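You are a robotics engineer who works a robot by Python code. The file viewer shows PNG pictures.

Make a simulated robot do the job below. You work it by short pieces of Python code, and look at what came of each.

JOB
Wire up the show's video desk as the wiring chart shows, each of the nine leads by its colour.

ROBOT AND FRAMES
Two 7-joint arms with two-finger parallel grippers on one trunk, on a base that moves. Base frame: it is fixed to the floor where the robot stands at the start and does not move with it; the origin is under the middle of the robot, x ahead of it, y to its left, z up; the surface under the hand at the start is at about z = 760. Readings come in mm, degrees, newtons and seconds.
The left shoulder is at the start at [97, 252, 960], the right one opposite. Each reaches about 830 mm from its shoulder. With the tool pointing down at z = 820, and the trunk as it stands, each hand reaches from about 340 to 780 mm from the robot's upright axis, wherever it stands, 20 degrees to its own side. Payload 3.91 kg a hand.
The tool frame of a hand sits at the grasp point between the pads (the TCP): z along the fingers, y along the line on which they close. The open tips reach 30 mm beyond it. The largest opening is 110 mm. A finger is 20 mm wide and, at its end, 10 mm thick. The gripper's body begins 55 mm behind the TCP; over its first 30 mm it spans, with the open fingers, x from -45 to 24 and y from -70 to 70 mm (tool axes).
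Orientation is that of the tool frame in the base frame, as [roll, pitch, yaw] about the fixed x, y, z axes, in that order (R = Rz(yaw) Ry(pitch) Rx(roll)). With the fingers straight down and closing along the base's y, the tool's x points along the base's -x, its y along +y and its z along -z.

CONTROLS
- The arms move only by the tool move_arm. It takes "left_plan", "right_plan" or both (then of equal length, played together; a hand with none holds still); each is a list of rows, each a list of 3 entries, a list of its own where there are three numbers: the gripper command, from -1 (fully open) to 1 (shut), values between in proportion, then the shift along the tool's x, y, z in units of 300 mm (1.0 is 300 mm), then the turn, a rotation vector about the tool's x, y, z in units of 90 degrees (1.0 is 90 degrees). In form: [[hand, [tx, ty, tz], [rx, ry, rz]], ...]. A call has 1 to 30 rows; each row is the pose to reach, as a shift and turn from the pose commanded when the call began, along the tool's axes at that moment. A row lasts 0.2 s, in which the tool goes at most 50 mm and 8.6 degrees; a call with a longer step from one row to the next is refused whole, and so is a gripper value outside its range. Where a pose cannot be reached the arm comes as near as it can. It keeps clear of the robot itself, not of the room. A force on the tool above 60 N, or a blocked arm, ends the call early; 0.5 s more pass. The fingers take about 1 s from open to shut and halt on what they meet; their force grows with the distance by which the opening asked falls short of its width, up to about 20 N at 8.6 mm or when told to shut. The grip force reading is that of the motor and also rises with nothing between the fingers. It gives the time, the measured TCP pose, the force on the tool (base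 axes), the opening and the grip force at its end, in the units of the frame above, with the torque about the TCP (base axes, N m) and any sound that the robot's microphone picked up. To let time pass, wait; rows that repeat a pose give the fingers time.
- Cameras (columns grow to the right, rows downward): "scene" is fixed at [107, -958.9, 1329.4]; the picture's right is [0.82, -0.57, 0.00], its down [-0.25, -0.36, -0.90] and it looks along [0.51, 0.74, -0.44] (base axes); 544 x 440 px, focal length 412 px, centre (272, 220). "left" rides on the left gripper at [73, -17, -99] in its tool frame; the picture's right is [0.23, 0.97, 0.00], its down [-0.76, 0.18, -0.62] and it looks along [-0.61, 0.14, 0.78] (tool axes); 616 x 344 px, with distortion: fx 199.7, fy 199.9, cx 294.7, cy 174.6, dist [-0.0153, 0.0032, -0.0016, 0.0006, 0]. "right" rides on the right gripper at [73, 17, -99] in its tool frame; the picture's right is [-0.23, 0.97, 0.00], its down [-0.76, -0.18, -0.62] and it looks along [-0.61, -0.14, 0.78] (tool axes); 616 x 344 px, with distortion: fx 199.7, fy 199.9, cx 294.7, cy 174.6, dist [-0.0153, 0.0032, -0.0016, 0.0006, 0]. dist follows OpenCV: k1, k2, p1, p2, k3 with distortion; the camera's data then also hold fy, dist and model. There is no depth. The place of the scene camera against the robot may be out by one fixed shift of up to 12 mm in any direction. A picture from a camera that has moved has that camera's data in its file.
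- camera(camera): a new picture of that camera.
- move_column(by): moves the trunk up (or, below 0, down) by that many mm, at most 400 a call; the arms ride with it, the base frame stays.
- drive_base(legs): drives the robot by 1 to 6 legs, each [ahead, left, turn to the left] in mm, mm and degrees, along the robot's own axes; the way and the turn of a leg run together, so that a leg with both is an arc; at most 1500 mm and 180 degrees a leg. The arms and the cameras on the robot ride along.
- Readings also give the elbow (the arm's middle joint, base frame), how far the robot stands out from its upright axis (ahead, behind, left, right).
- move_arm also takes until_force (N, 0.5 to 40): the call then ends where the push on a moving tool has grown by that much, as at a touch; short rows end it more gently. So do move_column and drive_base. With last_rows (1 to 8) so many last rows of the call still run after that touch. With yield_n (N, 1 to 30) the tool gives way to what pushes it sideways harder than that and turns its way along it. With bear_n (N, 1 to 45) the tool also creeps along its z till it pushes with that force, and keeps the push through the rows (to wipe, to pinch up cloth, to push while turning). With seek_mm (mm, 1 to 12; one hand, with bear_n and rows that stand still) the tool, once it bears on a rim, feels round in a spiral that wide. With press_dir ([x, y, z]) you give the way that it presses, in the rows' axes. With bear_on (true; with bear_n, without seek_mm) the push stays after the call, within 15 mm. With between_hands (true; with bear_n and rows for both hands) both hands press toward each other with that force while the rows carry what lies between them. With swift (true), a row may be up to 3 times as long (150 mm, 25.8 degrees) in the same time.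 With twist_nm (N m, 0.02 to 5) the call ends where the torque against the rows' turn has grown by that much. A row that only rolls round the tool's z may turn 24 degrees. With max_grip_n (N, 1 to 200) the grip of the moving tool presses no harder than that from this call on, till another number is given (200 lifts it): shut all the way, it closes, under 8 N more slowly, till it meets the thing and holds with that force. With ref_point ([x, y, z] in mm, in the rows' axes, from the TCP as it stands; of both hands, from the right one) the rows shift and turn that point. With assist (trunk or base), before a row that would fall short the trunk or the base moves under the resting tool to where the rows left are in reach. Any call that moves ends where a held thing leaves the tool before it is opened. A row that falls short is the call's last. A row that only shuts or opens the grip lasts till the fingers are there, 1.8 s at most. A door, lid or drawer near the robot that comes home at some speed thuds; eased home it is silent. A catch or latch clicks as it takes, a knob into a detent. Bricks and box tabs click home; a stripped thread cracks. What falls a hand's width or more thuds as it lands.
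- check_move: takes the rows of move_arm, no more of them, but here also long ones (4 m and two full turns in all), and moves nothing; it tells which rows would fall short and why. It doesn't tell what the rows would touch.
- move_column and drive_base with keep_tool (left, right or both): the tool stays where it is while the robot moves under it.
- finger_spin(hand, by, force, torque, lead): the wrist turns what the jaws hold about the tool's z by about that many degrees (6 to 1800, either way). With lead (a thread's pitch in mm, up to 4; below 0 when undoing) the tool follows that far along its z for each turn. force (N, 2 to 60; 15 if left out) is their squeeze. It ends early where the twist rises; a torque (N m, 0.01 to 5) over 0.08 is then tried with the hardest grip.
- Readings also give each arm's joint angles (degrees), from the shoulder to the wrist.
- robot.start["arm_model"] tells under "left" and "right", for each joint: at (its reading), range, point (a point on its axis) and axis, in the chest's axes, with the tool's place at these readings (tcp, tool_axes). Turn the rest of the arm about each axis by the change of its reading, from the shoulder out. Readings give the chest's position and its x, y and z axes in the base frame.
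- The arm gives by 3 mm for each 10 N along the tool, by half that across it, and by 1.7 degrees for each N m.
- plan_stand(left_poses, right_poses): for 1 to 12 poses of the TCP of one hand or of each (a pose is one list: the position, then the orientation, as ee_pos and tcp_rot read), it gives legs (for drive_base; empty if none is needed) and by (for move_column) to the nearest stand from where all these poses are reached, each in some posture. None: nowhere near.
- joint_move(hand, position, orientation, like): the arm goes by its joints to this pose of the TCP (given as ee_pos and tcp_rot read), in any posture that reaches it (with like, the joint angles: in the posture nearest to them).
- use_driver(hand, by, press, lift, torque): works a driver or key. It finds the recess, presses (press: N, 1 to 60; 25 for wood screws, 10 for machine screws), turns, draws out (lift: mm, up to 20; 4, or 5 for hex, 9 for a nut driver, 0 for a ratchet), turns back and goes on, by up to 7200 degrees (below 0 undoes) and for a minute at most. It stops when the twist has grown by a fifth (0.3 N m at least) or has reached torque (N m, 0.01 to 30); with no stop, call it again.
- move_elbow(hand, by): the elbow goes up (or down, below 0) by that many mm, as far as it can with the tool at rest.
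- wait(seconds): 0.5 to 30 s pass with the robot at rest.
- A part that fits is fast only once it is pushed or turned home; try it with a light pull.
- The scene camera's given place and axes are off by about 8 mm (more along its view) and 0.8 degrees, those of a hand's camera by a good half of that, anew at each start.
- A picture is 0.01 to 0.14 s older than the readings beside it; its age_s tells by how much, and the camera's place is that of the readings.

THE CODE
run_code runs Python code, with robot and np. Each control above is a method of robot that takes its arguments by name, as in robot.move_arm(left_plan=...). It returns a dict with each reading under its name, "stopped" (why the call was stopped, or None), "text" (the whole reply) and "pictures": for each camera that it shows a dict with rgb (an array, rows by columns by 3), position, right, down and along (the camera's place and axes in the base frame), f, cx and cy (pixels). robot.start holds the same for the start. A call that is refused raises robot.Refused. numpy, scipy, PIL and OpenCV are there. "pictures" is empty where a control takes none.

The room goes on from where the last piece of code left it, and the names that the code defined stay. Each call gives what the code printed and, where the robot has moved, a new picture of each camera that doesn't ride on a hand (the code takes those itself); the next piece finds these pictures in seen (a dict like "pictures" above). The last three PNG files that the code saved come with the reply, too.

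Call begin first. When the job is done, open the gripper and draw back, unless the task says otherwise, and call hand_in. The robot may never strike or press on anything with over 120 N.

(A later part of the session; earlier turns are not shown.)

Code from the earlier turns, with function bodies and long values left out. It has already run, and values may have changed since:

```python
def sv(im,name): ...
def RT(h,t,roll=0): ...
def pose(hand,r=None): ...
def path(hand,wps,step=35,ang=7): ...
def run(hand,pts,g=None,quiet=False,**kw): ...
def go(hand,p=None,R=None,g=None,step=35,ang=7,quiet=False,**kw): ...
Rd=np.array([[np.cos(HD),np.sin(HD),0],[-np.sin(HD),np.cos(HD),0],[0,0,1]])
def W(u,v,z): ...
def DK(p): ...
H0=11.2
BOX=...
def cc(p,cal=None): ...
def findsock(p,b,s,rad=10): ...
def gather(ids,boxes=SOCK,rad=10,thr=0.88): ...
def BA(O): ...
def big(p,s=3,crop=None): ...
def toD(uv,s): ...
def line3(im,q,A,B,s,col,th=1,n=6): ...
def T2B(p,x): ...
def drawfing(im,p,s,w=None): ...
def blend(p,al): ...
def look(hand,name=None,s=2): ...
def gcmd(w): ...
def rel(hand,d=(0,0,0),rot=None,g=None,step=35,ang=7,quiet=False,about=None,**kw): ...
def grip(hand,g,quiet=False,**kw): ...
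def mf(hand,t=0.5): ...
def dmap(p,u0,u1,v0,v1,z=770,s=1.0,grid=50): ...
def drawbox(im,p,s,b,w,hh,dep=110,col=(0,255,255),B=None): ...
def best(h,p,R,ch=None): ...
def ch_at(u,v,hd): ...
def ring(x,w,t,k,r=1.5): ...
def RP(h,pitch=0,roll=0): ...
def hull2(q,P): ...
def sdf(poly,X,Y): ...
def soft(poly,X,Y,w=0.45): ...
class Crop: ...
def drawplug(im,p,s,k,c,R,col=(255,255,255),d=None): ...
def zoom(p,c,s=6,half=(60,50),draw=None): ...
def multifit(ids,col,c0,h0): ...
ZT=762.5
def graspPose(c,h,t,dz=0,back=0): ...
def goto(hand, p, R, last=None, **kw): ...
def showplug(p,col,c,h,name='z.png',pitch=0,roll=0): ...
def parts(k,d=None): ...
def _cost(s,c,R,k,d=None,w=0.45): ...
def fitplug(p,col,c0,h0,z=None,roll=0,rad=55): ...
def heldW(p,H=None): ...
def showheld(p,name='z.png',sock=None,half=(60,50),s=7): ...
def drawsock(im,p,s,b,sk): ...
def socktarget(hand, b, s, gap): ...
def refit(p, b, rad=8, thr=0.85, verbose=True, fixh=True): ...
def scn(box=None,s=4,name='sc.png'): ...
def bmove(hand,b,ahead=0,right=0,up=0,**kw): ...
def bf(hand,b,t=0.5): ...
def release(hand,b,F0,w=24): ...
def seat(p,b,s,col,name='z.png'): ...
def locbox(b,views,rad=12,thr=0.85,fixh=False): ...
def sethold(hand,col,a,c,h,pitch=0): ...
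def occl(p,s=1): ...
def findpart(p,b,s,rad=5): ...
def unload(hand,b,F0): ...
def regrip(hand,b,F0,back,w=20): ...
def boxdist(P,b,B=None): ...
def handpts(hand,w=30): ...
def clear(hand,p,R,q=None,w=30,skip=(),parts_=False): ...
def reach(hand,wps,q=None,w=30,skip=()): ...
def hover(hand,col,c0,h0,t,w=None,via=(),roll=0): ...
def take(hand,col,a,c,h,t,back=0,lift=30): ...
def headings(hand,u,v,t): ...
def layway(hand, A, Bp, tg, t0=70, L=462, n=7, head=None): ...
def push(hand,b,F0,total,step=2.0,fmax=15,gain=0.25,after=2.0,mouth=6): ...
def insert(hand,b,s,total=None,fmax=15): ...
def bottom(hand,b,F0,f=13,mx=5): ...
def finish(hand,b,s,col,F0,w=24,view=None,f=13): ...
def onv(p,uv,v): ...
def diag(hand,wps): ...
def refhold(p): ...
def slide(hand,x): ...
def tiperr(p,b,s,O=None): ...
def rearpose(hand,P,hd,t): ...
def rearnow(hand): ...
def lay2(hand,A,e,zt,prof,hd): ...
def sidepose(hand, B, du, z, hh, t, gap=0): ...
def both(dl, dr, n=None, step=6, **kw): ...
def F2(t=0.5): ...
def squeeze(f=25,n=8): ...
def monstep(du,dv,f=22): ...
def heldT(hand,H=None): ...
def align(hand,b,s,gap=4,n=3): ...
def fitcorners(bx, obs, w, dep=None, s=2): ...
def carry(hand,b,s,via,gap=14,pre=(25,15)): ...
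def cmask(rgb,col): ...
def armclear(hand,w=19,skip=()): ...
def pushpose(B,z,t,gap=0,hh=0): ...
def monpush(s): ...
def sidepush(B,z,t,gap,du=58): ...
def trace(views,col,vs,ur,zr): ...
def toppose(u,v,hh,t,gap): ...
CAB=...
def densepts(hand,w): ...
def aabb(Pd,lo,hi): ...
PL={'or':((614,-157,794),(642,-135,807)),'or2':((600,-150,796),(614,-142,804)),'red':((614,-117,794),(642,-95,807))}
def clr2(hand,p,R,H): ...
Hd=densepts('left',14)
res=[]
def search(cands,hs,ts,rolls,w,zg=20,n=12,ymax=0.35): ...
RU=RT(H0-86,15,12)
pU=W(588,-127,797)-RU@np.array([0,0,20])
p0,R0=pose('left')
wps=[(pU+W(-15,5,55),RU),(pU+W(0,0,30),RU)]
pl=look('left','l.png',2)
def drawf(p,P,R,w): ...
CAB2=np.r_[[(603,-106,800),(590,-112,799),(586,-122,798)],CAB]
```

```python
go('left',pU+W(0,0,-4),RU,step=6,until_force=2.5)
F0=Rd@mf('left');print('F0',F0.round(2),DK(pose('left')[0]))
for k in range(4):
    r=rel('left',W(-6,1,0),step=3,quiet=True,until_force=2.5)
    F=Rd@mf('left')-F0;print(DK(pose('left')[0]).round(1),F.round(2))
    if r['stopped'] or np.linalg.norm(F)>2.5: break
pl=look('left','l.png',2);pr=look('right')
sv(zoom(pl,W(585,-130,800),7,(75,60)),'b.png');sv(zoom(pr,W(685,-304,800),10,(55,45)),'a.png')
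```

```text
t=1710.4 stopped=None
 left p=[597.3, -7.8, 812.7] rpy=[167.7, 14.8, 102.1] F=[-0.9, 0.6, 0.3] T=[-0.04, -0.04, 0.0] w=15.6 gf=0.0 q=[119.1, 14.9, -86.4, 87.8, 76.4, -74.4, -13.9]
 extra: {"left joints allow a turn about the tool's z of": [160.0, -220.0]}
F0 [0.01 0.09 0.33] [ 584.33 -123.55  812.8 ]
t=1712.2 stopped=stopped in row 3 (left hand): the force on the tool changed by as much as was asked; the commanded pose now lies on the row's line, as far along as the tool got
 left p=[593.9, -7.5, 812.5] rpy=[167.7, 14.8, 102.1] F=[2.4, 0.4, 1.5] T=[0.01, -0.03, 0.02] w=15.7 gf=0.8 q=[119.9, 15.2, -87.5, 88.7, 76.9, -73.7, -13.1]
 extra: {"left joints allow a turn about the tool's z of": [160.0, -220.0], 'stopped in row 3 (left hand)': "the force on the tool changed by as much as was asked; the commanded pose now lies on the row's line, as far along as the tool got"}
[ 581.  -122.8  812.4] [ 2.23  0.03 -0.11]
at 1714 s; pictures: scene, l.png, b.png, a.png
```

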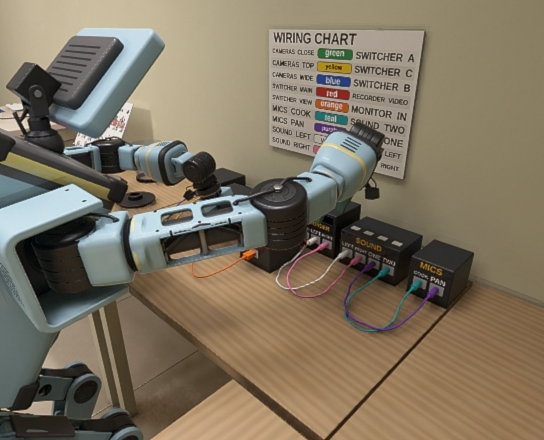

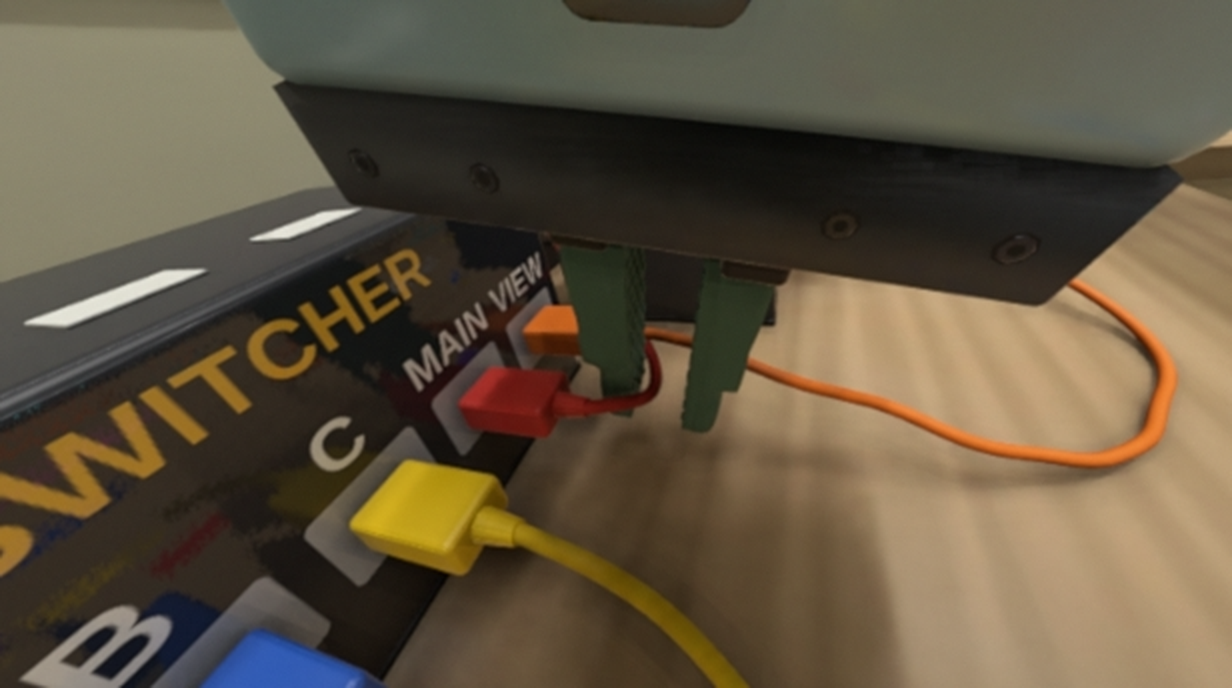

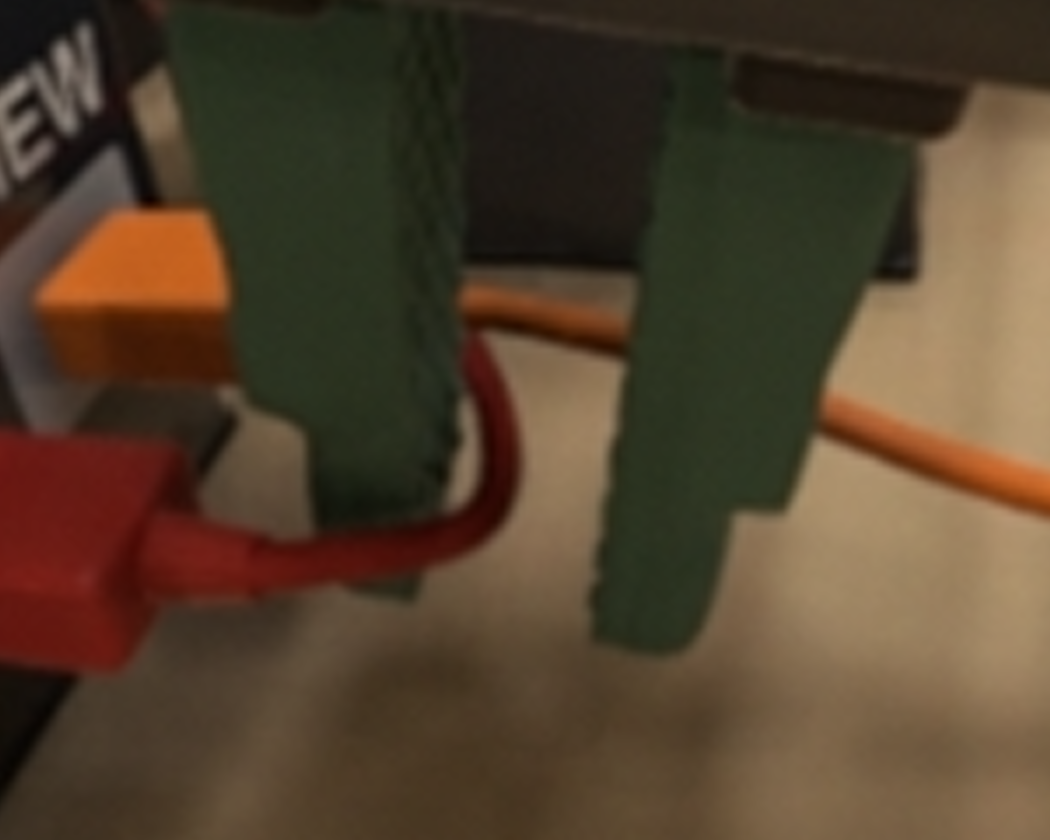

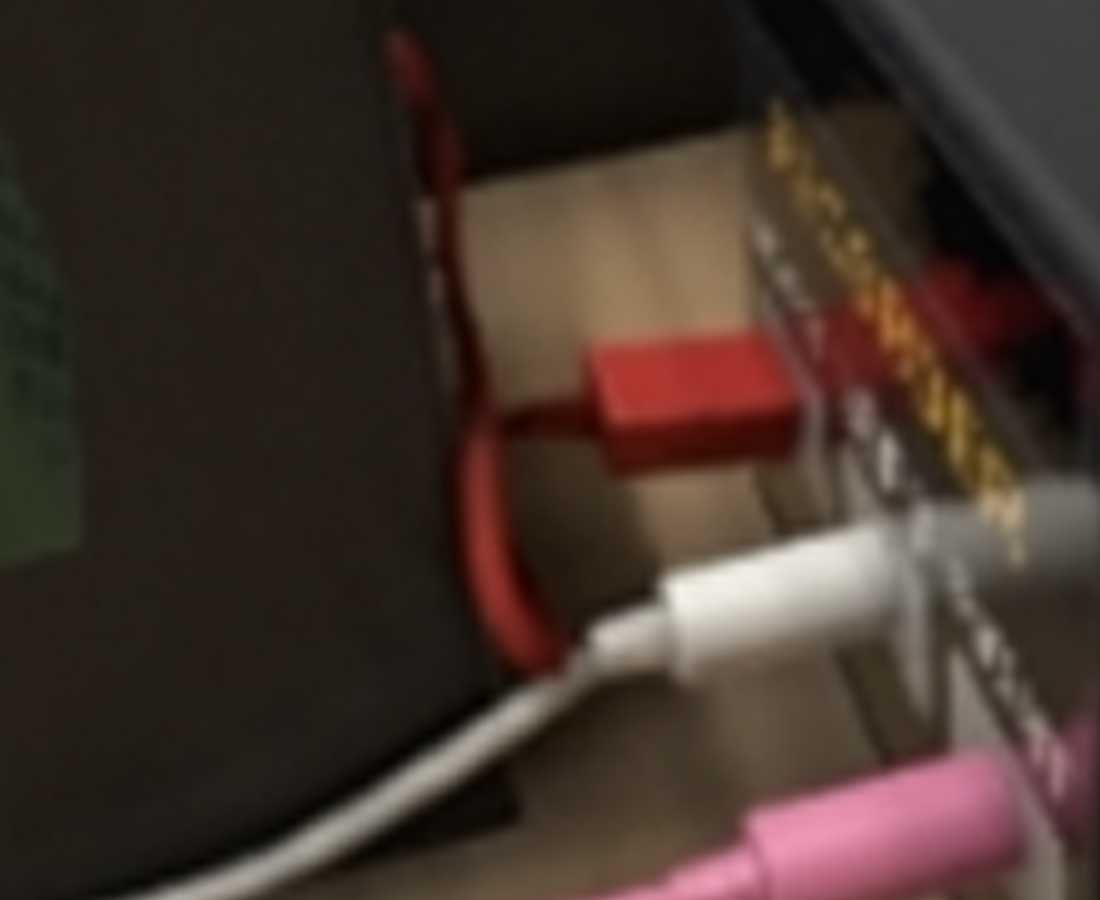

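```python
rel('left',W(3,0,0),step=3,quiet=True)
rel('left',W(0,0,40),step=10,quiet=True,until_force=3)
rel('left',W(-25,0,25),step=15,quiet=True)
grip('left',1,quiet=True)
B=BOX['mon']
for hh,t in((50,45),(55,45),(60,45),(45,50),(55,50)):
    pL,RL=sidepose('left',B,45,828,hh,t,gap=3)
    q,e,mg=best('left',pL,RL);print(hh,t,DK(pL).round(),'ik %.1f %.0f'%(e,mg),clear('left',pL,RL,q,0,skip=('mon',)),{k:round(v) for k,v in clr2('left',pL,RL,densepts('left',0)).items()})
for hh,t in((55,50),(55,45),(60,45),(50,45)):
    pR,RR=sidepose('right',B,45,828,hh,t,gap=3)
    q,e,mg=best('right',pR,RR);print(hh,t,DK(pR).round(),'ik %.1f %.0f'%(e,mg),clear('right',pR,RR,q,0,skip=('mon',)),{k:round(v) for k,v in clr2('right',pR,RR,densepts('right',0)).items()})
```

```text
50 45 [ 585. -185.  841.] ik 0.0 39 (42.6, 'sw', 'hand[-10  13  10]') {'sw': 43, 'mon': 3, 'or': 33, 'or2': 35, 'red': 61, 'red2': 59, 'yel': 64, 'orc': 28, 'desk': 51}
55 45 [ 587. -184.  841.] ik 0.0 40 (39.6, 'sw', 'hand[  6  54 -57]') {'sw': 38, 'mon': 3, 'or': 32, 'or2': 35, 'red': 58, 'red2': 59, 'yel': 63, 'orc': 28, 'desk': 51}
60 45 [ 590. -184.  841.] ik 0.0 41 (32.0, 'sw', 'hand[  6  54 -57]') {'sw': 31, 'mon': 3, 'or': 31, 'or2': 35, 'red': 56, 'red2': 59, 'yel': 64, 'orc': 29, 'desk': 51}
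45 50 [ 582. -185.  838.] ik 0.0 40 (43.8, 'sw', 'hand[-10  10  27]') {'sw': 44, 'mon': 3, 'or': 33, 'or2': 34, 'red': 60, 'red2': 55, 'yel': 60, 'orc': 27, 'desk': 50}
55 50 [ 587. -183.  838.] ik 0.0 42 (38.9, 'sw', 'hand[-10  54 -57]') {'sw': 38, 'mon': 3, 'or': 31, 'or2': 33, 'red': 51, 'red2': 51, 'yel': 56, 'orc': 27, 'desk': 50}
55 50 [ 588. -366.  838.] ik 0.0 38 (100.9, 'rec', 'hand[-45 -54 -57]') {'sw': 174, 'mon': 3, 'or': 183, 'or2': 189, 'red': 223, 'red2': 228, 'yel': 262, 'orc': 180, 'desk': 50}
55 45 [ 588. -366.  841.] ik 0.0 38 (97.6, 'rec', 'hand[-45 -54 -57]') {'sw': 174, 'mon': 3, 'or': 183, 'or2': 189, 'red': 223, 'red2': 228, 'yel': 262, 'orc': 180, 'desk': 51}
60 45 [ 591. -366.  841.] ik 0.0 42 (92.2, 'rec', 'hand[-45 -54 -57]') {'sw': 174, 'mon': 3, 'or': 183, 'or2': 189, 'red': 223, 'red2': 228, 'yel': 262, 'orc': 180, 'desk': 51}
50 45 [ 586. -365.  841.] ik 0.0 35 (103.3, 'rec', 'hand[-45 -54 -57]') {'sw': 174, 'mon': 3, 'or': 183, 'or2': 189, 'red': 223, 'red2': 228, 'yel': 262, 'orc': 180, 'desk': 51}
at 1718 s; pictures: scene
```

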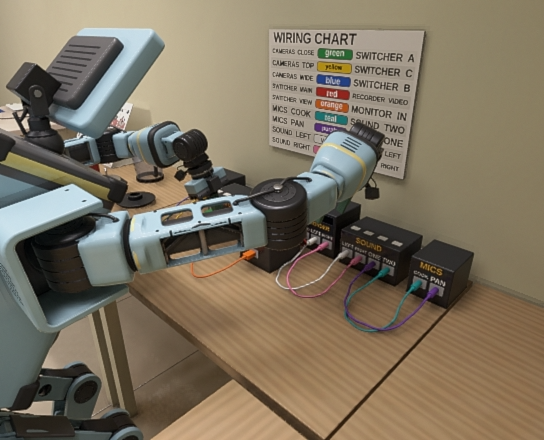

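```python
B=BOX['mon']
pL,RL=sidepose('left',B,48,823,55,48,gap=8)
pR,RR=sidepose('right',B,48,823,55,48,gap=8)
wl=[(pL+W(-25,35,45),RL),(pL,RL)]
wr=[(W(620,-450,930),RT(H0+75,22)),(pR+W(-10,-50,50),RR),(pR,RR)]
okl=reach('left',wl,w=0);okr=reach('right',wr[:1],w=80)
if okl and okr:
    run('left',path('left',wl,step=20,ang=6),quiet=True)
    run('right',path('right',wr[:1],step=25,ang=6),quiet=True)
    grip('right',1,quiet=True)
    if reach('right',wr[1:],w=0):
        run('right',path('right',wr[1:],step=20,ang=6),quiet=True)
FL0,FR0=F2();print(FL0,FR0)
pl=look('left','l.png',2);pr=look('right','r.png',2)
```

```text
reach err 0.0 margin 36.7 clear (8.6, 'mon', 'hand[-10 -10  27]') [ 590. -179.  834.] q [108.  18. -78.  97.  55. -54.  27.]
reach err 0.0 margin 20.9 clear (27.4, 'rec', 'hand[-10 -50  27]') [ 664. -432.  934.] q [130.  54. -82.  77. 107. -89. -51.]
reach err 0.0 margin 32.0 clear (8.6, 'mon', 'hand[-10  10  27]') [ 591. -371.  834.] q [107.  67. -77. 105. 102. -43. -27.]
[-0.14  0.24 -0.09] [-0.13 -0.27  0.14]
at 1729 s; pictures: scene, l.png, r.png
```

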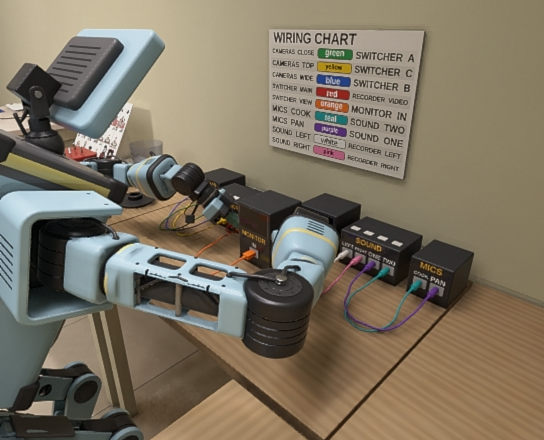

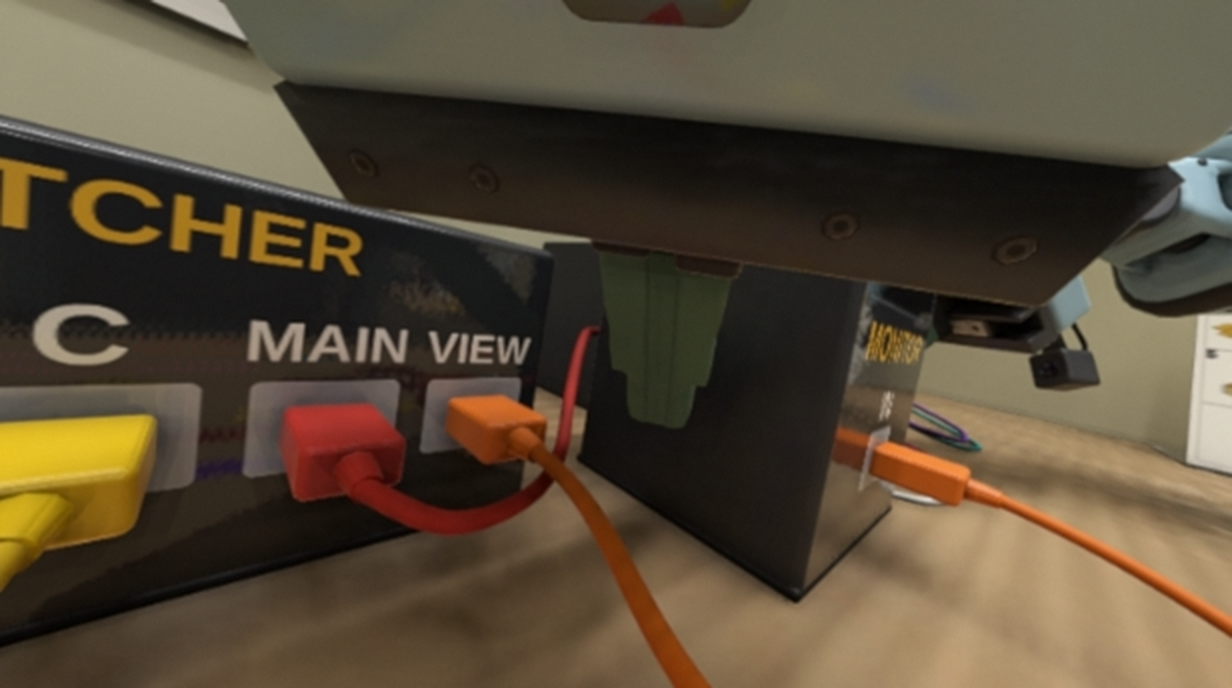

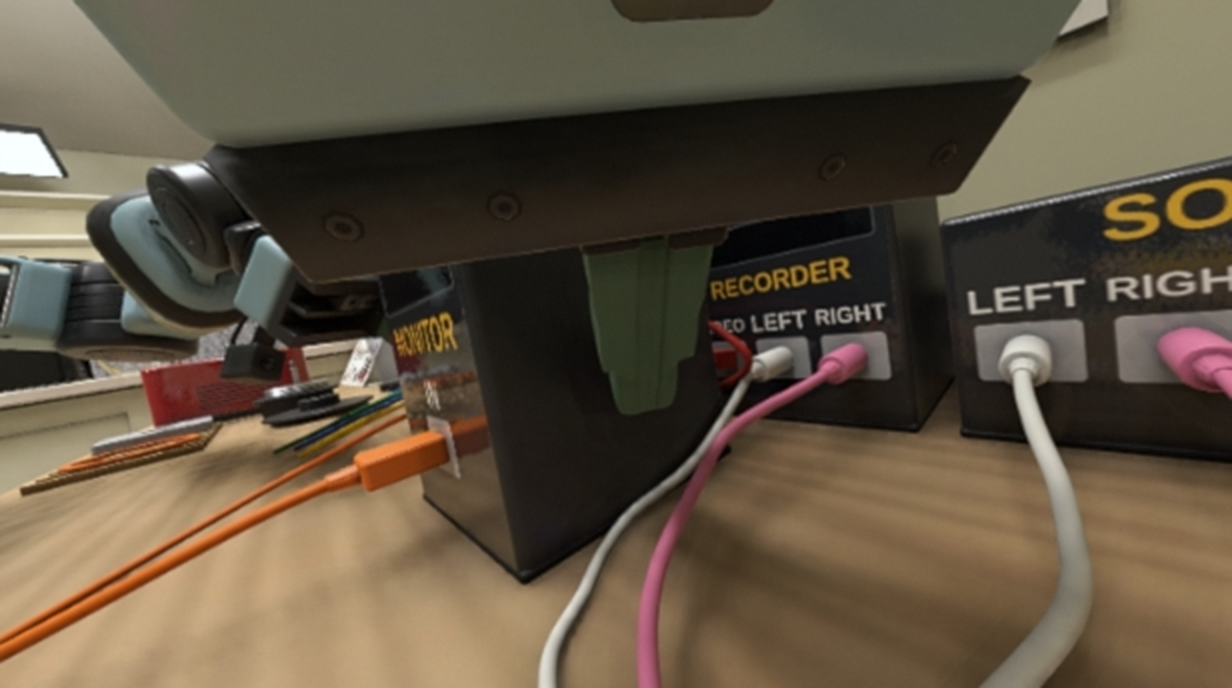

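```python
rel('left',W(0,-13,0),step=2,quiet=True,until_force=2.5)
rel('right',W(0,13,0),step=2,quiet=True,until_force=2.5)
print(DK(pose('left')[0]).round(1),DK(pose('right')[0]).round(1))
squeeze(22)
a0=DK(pose('left')[0]),DK(pose('right')[0])
for k in range(3):
    r=both((-15,0,0),(-15,0,0),step=3)
    FL,FR=F2();print((FL-FL0).round(1),(FR-FR0).round(1))
    if r['stopped']: break
print(DK(pose('left')[0])-a0[0],DK(pose('right')[0])-a0[1])
pl=look('left','l.png',2);pr=look('right','r.png',2)
```

```text
t=1730.5 stopped=stopped in row 7 (left hand): the force on the tool changed by as much as was asked; the commanded pose now lies on the row's line, as far along as the tool got
 left p=[617.4, -69.9, 831.7] rpy=[179.7, 47.8, 136.3] F=[-0.6, -0.5, 0.2] T=[-0.01, 0.01, -0.01] w=0.2 gf=15.3 q=[108.7, 16.6, -79.0, 95.6, 54.9, -53.5, 27.1]
 extra: {"left joints allow a turn about the tool's z of": [340.0, -190.0], 'stopped in row 7 (left hand)': "the force on the tool changed by as much as was asked; the commanded pose now lies on the row's line, as far along as the tool got"}
t=1732.1 stopped=stopped in row 5 (right hand): the force on the tool changed by as much as was asked; the commanded pose now lies on the row's line, as far along as the tool got
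 right p=[647.6, -243.2, 835.2] rpy=[179.8, 48.0, -113.4] F=[0.2, -0.5, -0.5] T=[0.0, -0.01, 0.02] w=0.1 gf=15.7 q=[109.9, 67.1, -80.3, 105.8, 102.0, -42.5, -25.4]
 extra: {"right joints allow a turn about the tool's z of": [200.0, -140.0], 'stopped in row 5 (right hand)': "the force on the tool changed by as much as was asked; the commanded pose now lies on the row's line, as far along as the tool got"}
[ 592.  -188.5  831.7] [ 588.  -364.4  835.2]
L [0.3 0.3 0.2] R [ 0.6 -0.4 -0.1]
L [-0.6  2.9  0.4] R [ 0.3 -2.6 -0.2]
L [-2.1  9.3  1.1] R [-0.4 -8.   1.2]
L [-1.5 13.6  1.4] R [ -1.5 -12.    1.5]
L [-2.8 17.2  1.4] R [ -1.3 -13.5  -0.2]
L [-4.2 19.1  1.1] R [ -2.9 -15.8   1.3]
L [-4.6 22.3  2.1] R [ -1.6 -17.5   1.3]
[ 6.6 16.   2. ] [  5.1 -15.   -0.1]
[ 8.7 16.2  2.2] [  5.3 -18.    2. ]
[ 6.8 15.8  1.7] [  5.3 -16.6   0.2]
[-41.01  -0.14  -1.4 ] [-42.21   1.53  -0.9 ]
at 1745 s; pictures: scene, l.png, r.png
```

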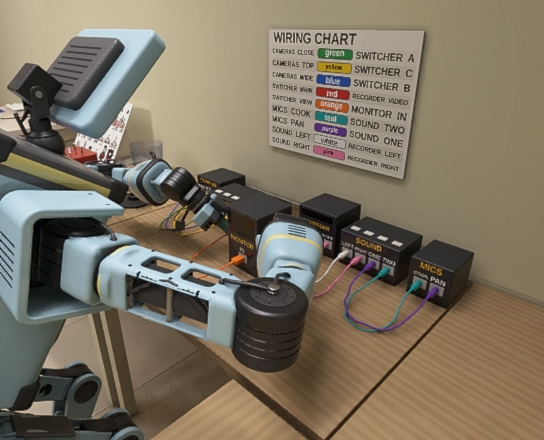

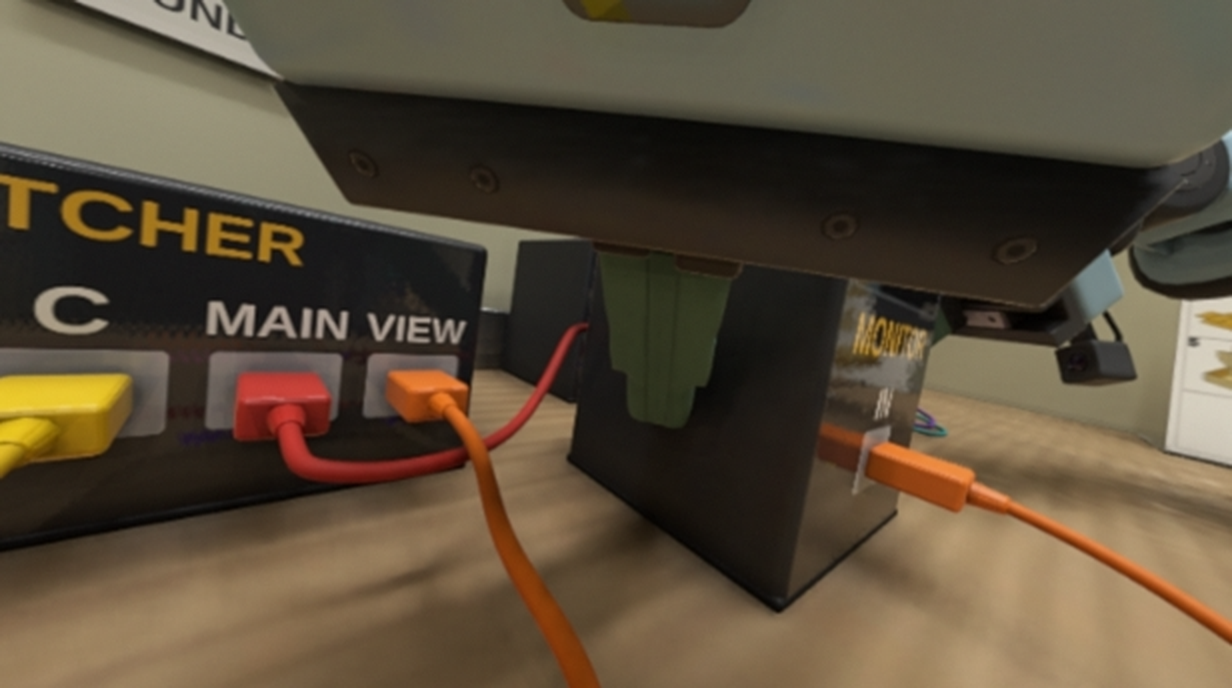

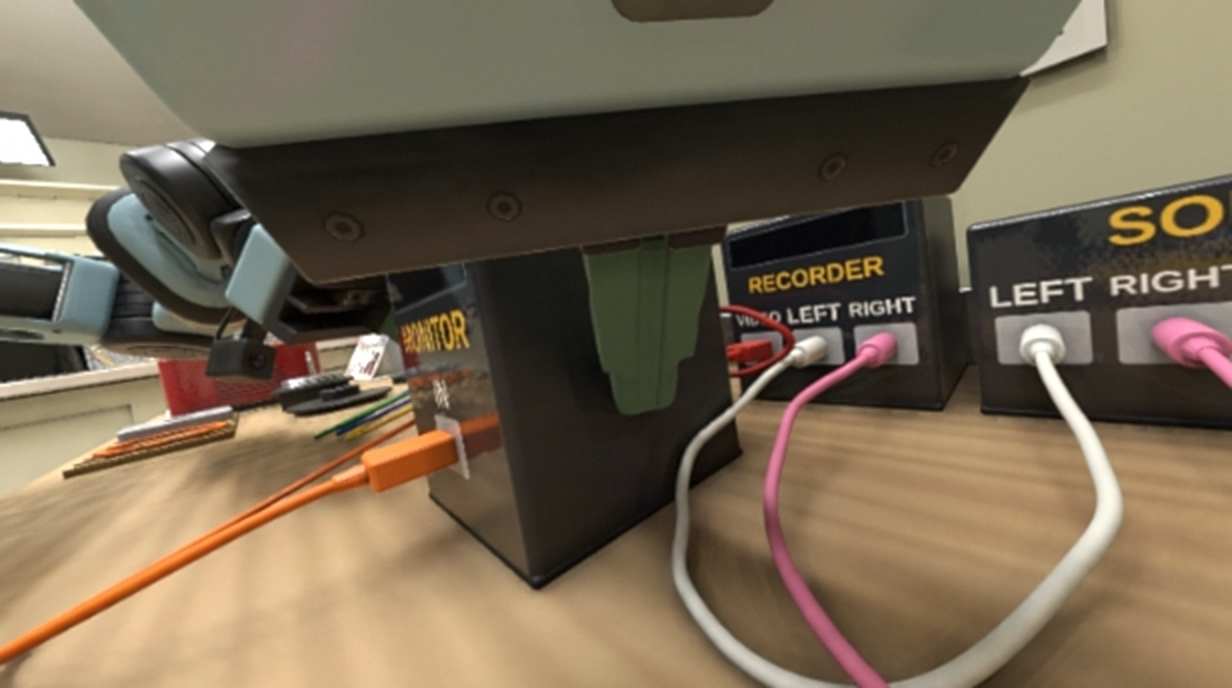

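```python
both((-18,0,0),(-18,0,0),step=3)
FL,FR=F2();print((FL-FL0).round(1),(FR-FR0).round(1))
d=(DK(pose('left')[0])-a0[0]+DK(pose('right')[0])-a0[1])/2;print(d)
both((2,0,0),(2,0,0),step=2)
both((0,25,0),(0,-25,0),step=4)
BOX['mon'][:2]+=W(d[0]+2,0,0)[:2]
wr=[(pose('right')[0]+W(0,-40,60),RR),(W(610,-440,930),RT(H0+80,22)),(W(665,-420,935),RT(H0+88,22))]
if reach('right',wr,w=80):
    run('right',path('right',wr,step=25,ang=6),quiet=True,g=gcmd(80))
pr=look('right','r.png',2)
rel('left',W(0,20,30),quiet=True);grip('left',gcmd(80),quiet=True)
pl=look('left','l.png',2)
sv(zoom(pr,W(670,-290,800),6,(90,75)),'a.png')
```

```text
[ 5.9 15.8  0.5] [  5.6 -15.7   0.3]
[-59.33   0.02  -0.5 ]
reach err 0.0 margin 18.7 clear (7.0, 'mon', 'hand[-10  50  27]') [ 527. -392.  849.] q [129.  40. -78.  57. 105. -96. -68.]
at 1755 s; pictures: scene, r.png, l.png, a.png
```

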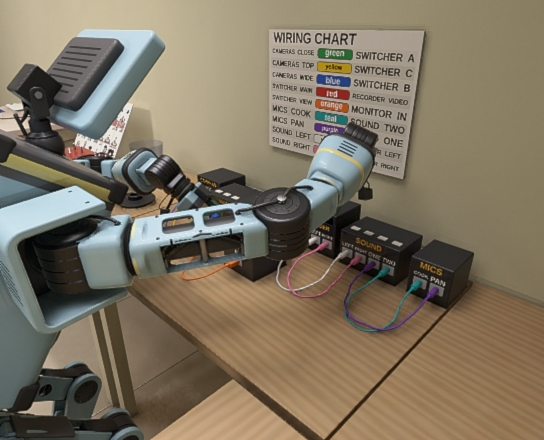

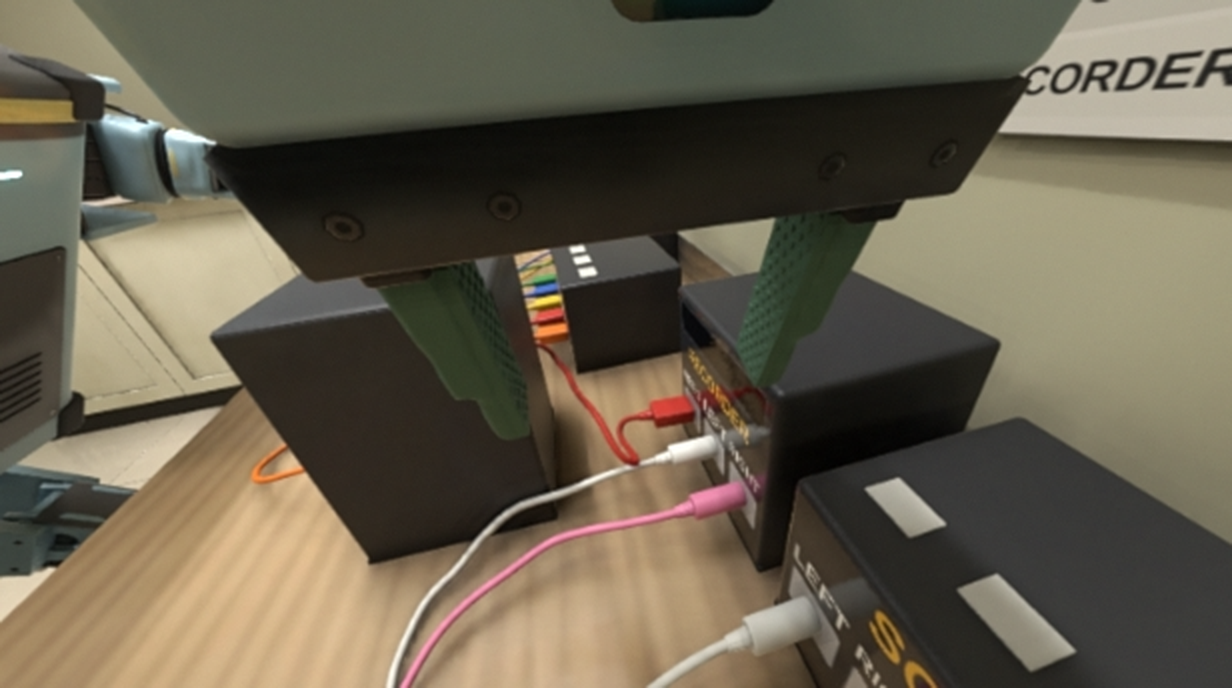

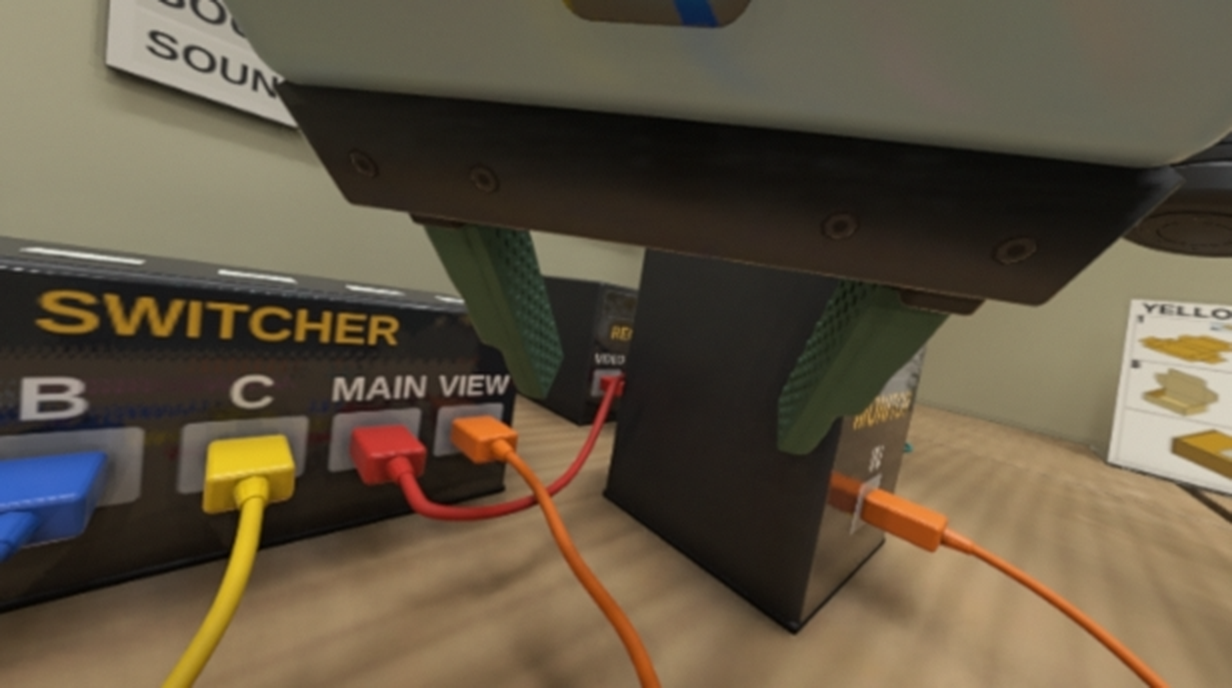

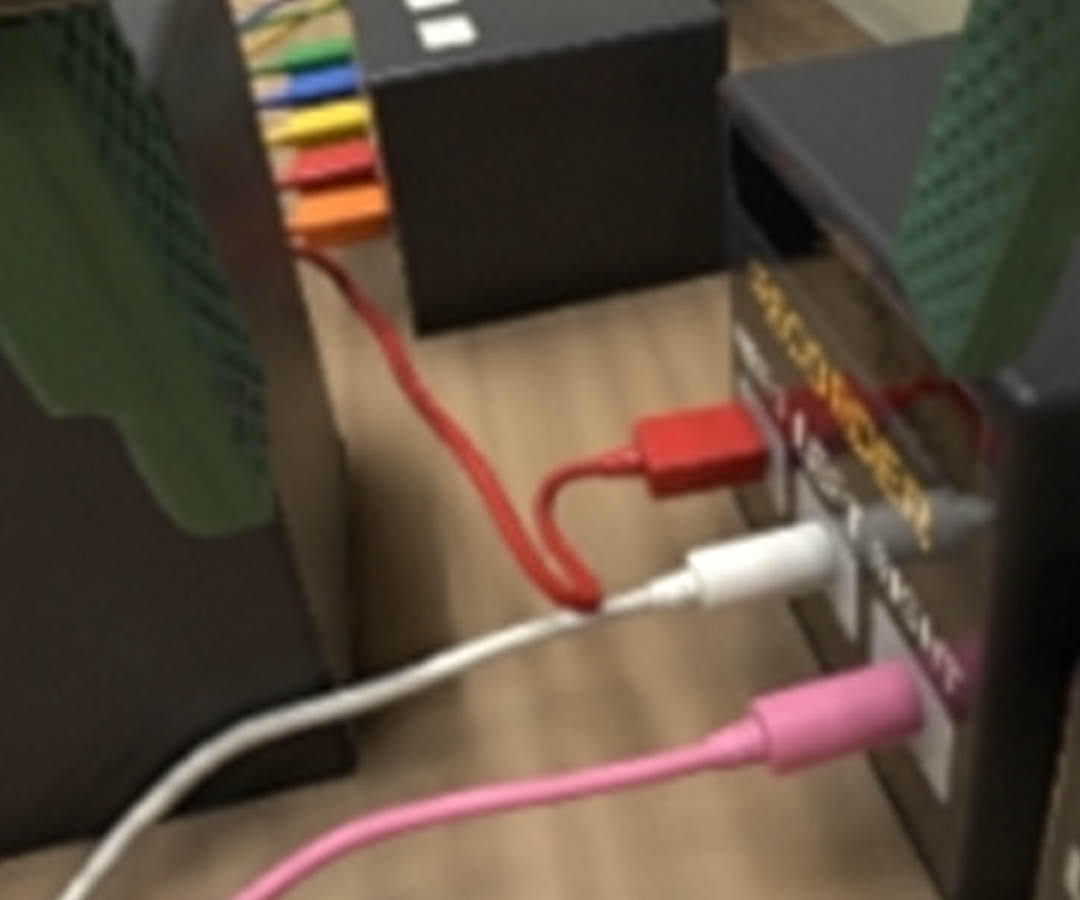

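```python
V=[pr,pl]
wl=[(W(570,-130,890),RT(H0-70,25,10))]
if reach('left',wl,w=80):
    run('left',path('left',wl,step=20,ang=6),quiet=True);pl2=look('left','l.png',2);V.append(pl2)
wl=[(W(620,-165,930),RT(H0-85,18,0))]
if reach('left',wl,w=80):
    run('left',path('left',wl,step=20,ang=6),quiet=True);pl3=look('left','l2.png',2);V.append(pl3)
trace(V,'red',range(-125,-300,-15),(560,700),(763,860))
im=big(pl2,2);drawbox(im,pl2,2,'mon',120,170,118);drawbox(im,pl2,2,'sw',210,100,118);sv(im,'l.png')
im=big(pr,2);drawbox(im,pr,2,'mon',120,170,118);drawbox(im,pr,2,'rec',130,125,118);sv(im,'r.png')
print(DK(np.r_[BOX['mon'][:2],0]))
```

```text
reach err 0.0 margin 34.1 clear (21.5, 'mon', 'hand[-10 -50  27]') [ 540. -146.  869.] q [123.  18. -80.  96.  77. -76.   6.]
reach err 0.0 margin 24.1 clear (18.4, 'sw', 'hand[10 50 27]') [ 583. -137.  901.] q [129.   1. -77.  58.  95. -87. -28.]
-125 642.5 764.5 0.88
-140 575.0 796.0 0.97
-155 579.5 796.0 1.06
-170 587.0 799.0 1.07
-185 596.0 805.0 1.08
-200 606.5 817.0 1.24
-215 617.0 824.5 1.1
-230 627.5 829.0 0.57
-245 632.0 829.0 0.29
-260 672.5 817.0 0.25
-275 689.0 814.0 0.47
-290 693.5 809.5 1.23
[ 492.62 -274.98    0.  ]
at 1759 s; pictures: scene, l2.png, l.png, r.png
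```

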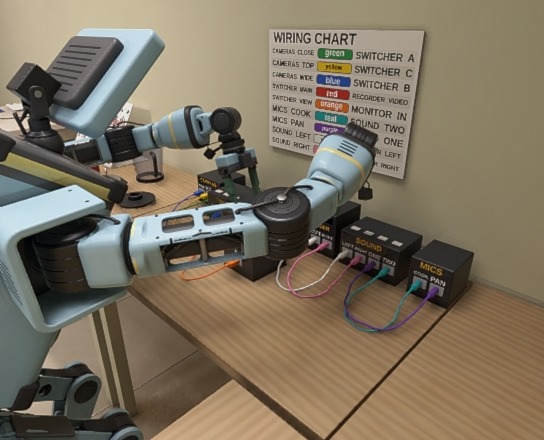

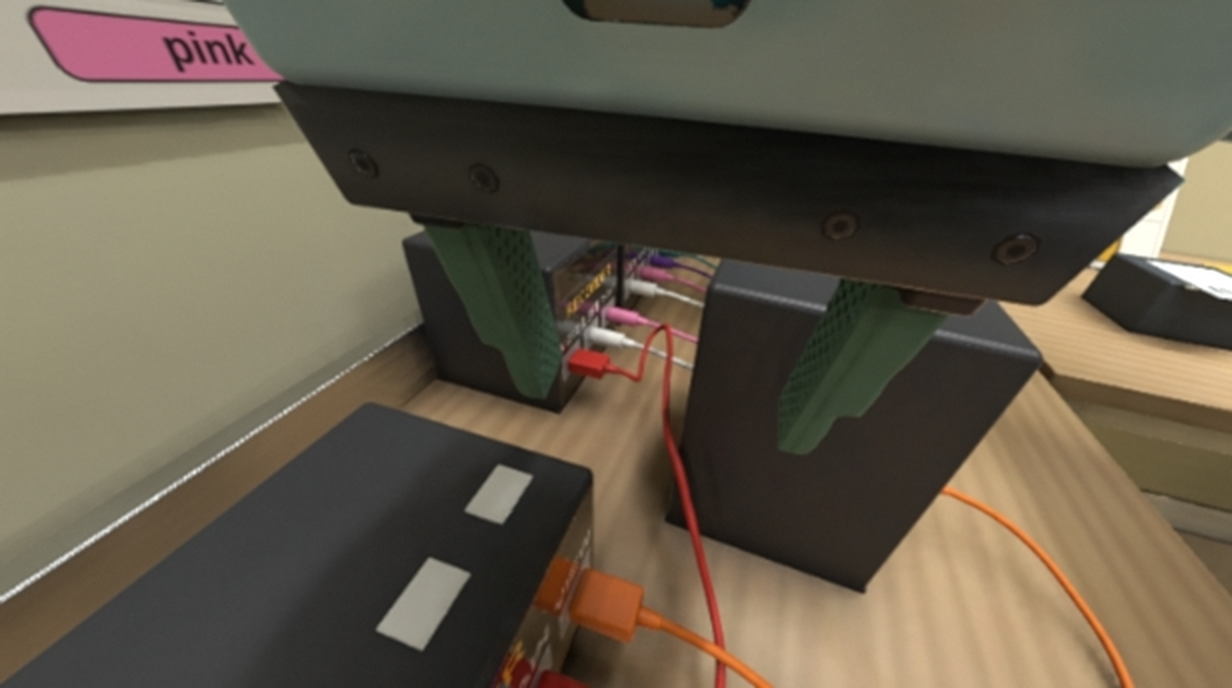

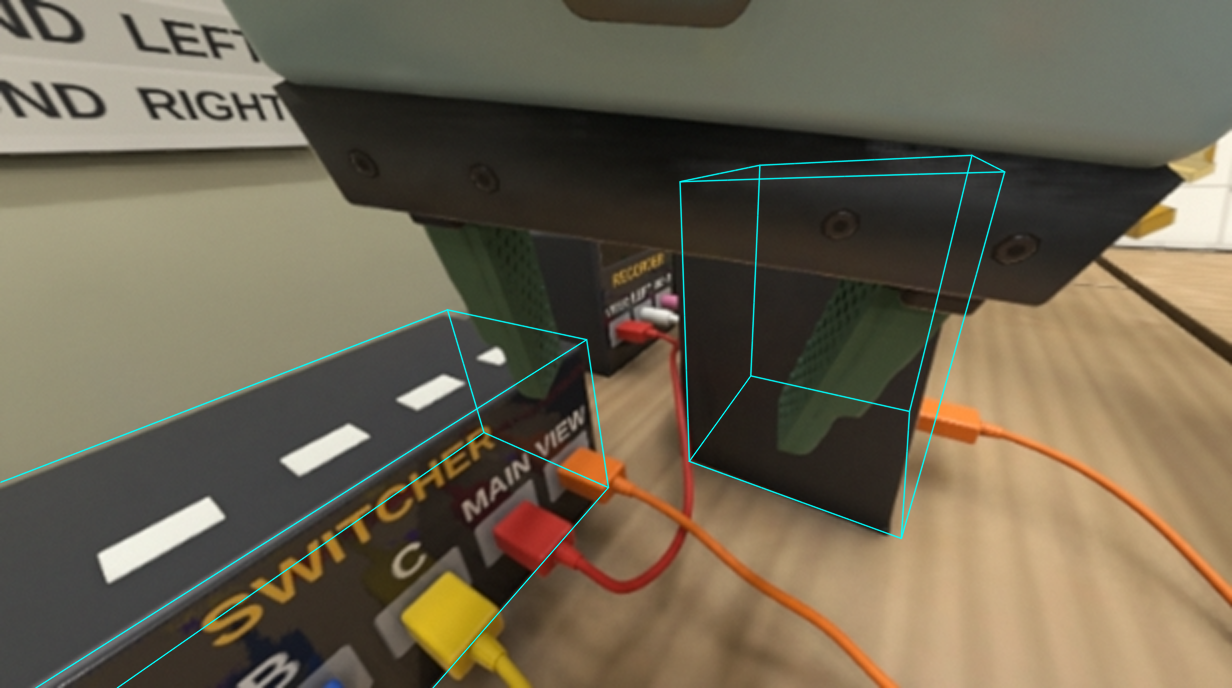

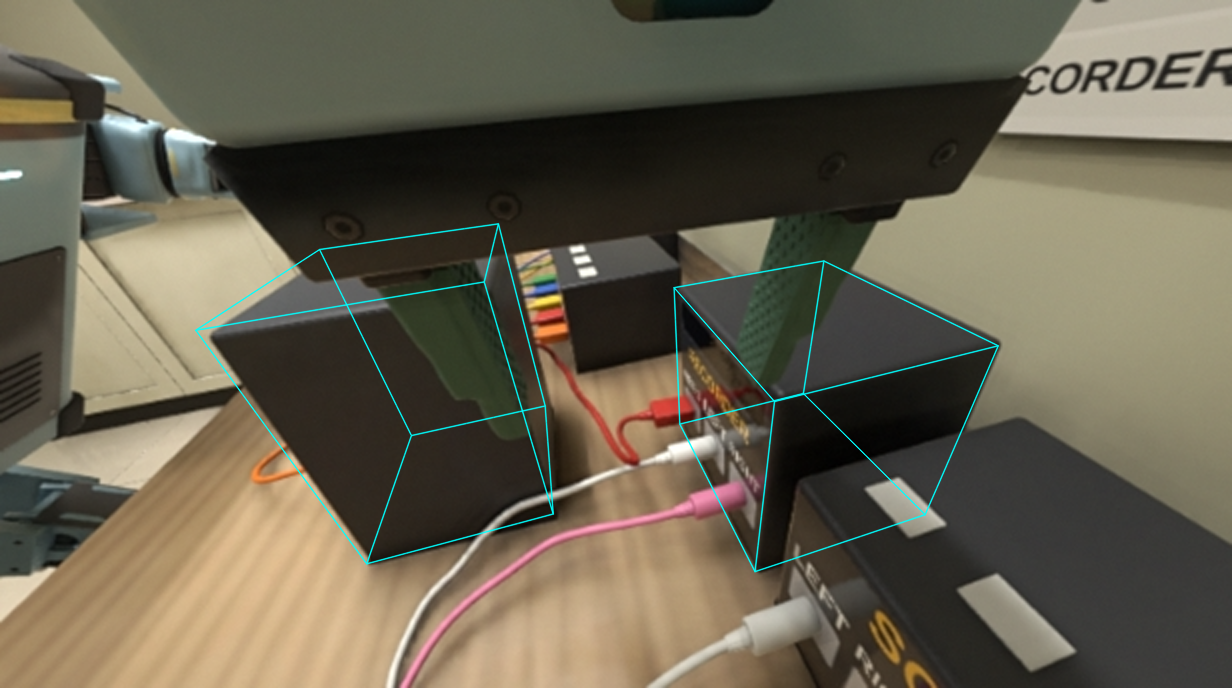

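```python
BOX['mon'][:2]+=W(3,0,0)[:2]
PL['orc']=((560,-160,780),(600,-143,803))
r1=search([((594,-182,804),(9,-15,6)),((598,-188,807),(10,-15,9))],range(-80,-39,10),(30,35,40,45,50),(-10,0,10),18,zg=19,n=8)
_,c,hh,t,roll,x,_,_,pG,RG=r1[0]
CAB2=np.array([(575,-140,796),(579.5,-155,796),(587,-170,799),(596,-185,805),(606.5,-200,817),(617,-215,824.5),(627,-230,829)])
grip('left',gcmd(18),quiet=True)
wl=[(W(590,-150,915),RT(H0-80,22,5)),(pG+W(-3,8,32),RG)]
if reach('left',wl,w=18):
    run('left',path('left',wl,step=20,ang=6),quiet=True);pl=look('left','l.png',2)
    sv(zoom(pl,W(*c),7,(75,60),drawf(pl,pG+W(0,0,6),RG,18)),'b.png')
```

```text
(np.float64(9.7), (594, -182, 804), -70, 35, 10, 3, 0.23, {'sw': 25, 'mon': 11, 'or': 10, 'or2': 16, 'red': 43, 'red2': 49, 'yel': 60, 'orc': 11, 'desk': 27}) ik 0.0 38
(np.float64(9.5), (598, -188, 807), -70, 35, 10, -3, 0.29, {'sw': 22, 'mon': 10, 'or': 9, 'or2': 17, 'red': 43, 'red2': 50, 'yel': 58, 'orc': 12, 'desk': 27}) ik 0.0 38
(np.float64(8.8), (594, -182, 804), -70, 40, 10, 3, 0.23, {'sw': 25, 'mon': 11, 'or': 9, 'or2': 15, 'red': 40, 'red2': 46, 'yel': 54, 'orc': 10, 'desk': 27}) ik 0.0 40
(np.float64(8.5), (598, -188, 807), -70, 40, 10, -3, 0.29, {'sw': 22, 'mon': 10, 'or': 9, 'or2': 16, 'red': 40, 'red2': 46, 'yel': 51, 'orc': 11, 'desk': 26}) ik 0.0 40
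(np.float64(8.2), (598, -188, 807), -70, 30, 0, -3, 0.21, {'sw': 10, 'mon': 9, 'or': 8, 'or2': 16, 'red': 42, 'red2': 49, 'yel': 60, 'orc': 12, 'desk': 30}) ik 0.0 35
(np.float64(8.0), (594, -182, 804), -70, 45, 10, 3, 0.23, {'sw': 25, 'mon': 11, 'or': 8, 'or2': 14, 'red': 37, 'red2': 42, 'yel': 48, 'orc': 9, 'desk': 27}) ik 0.0 43
(np.float64(7.9), (594, -182, 804), -60, 40, 10, 3, 0.07, {'sw': 29, 'mon': 8, 'or': 9, 'or2': 13, 'red': 41, 'red2': 45, 'yel': 56, 'orc': 8, 'desk': 27}) ik 0.0 39
(np.float64(7.8), (594, -182, 804), -70, 30, 0, 3, 0.18, {'sw': 12, 'mon': 10, 'or': 8, 'or2': 15, 'red': 42, 'red2': 48, 'yel': 61, 'orc': 10, 'desk': 30}) ik 0.0 35
reach err 0.0 margin 29.4 clear (19.8, 'mon', 'hand[-10 -19  27]') [ 585. -167.  853.] q [117.  16. -81.  93.  69. -63.   5.]
at 1762 s; pictures: scene, l.png, b.png
```

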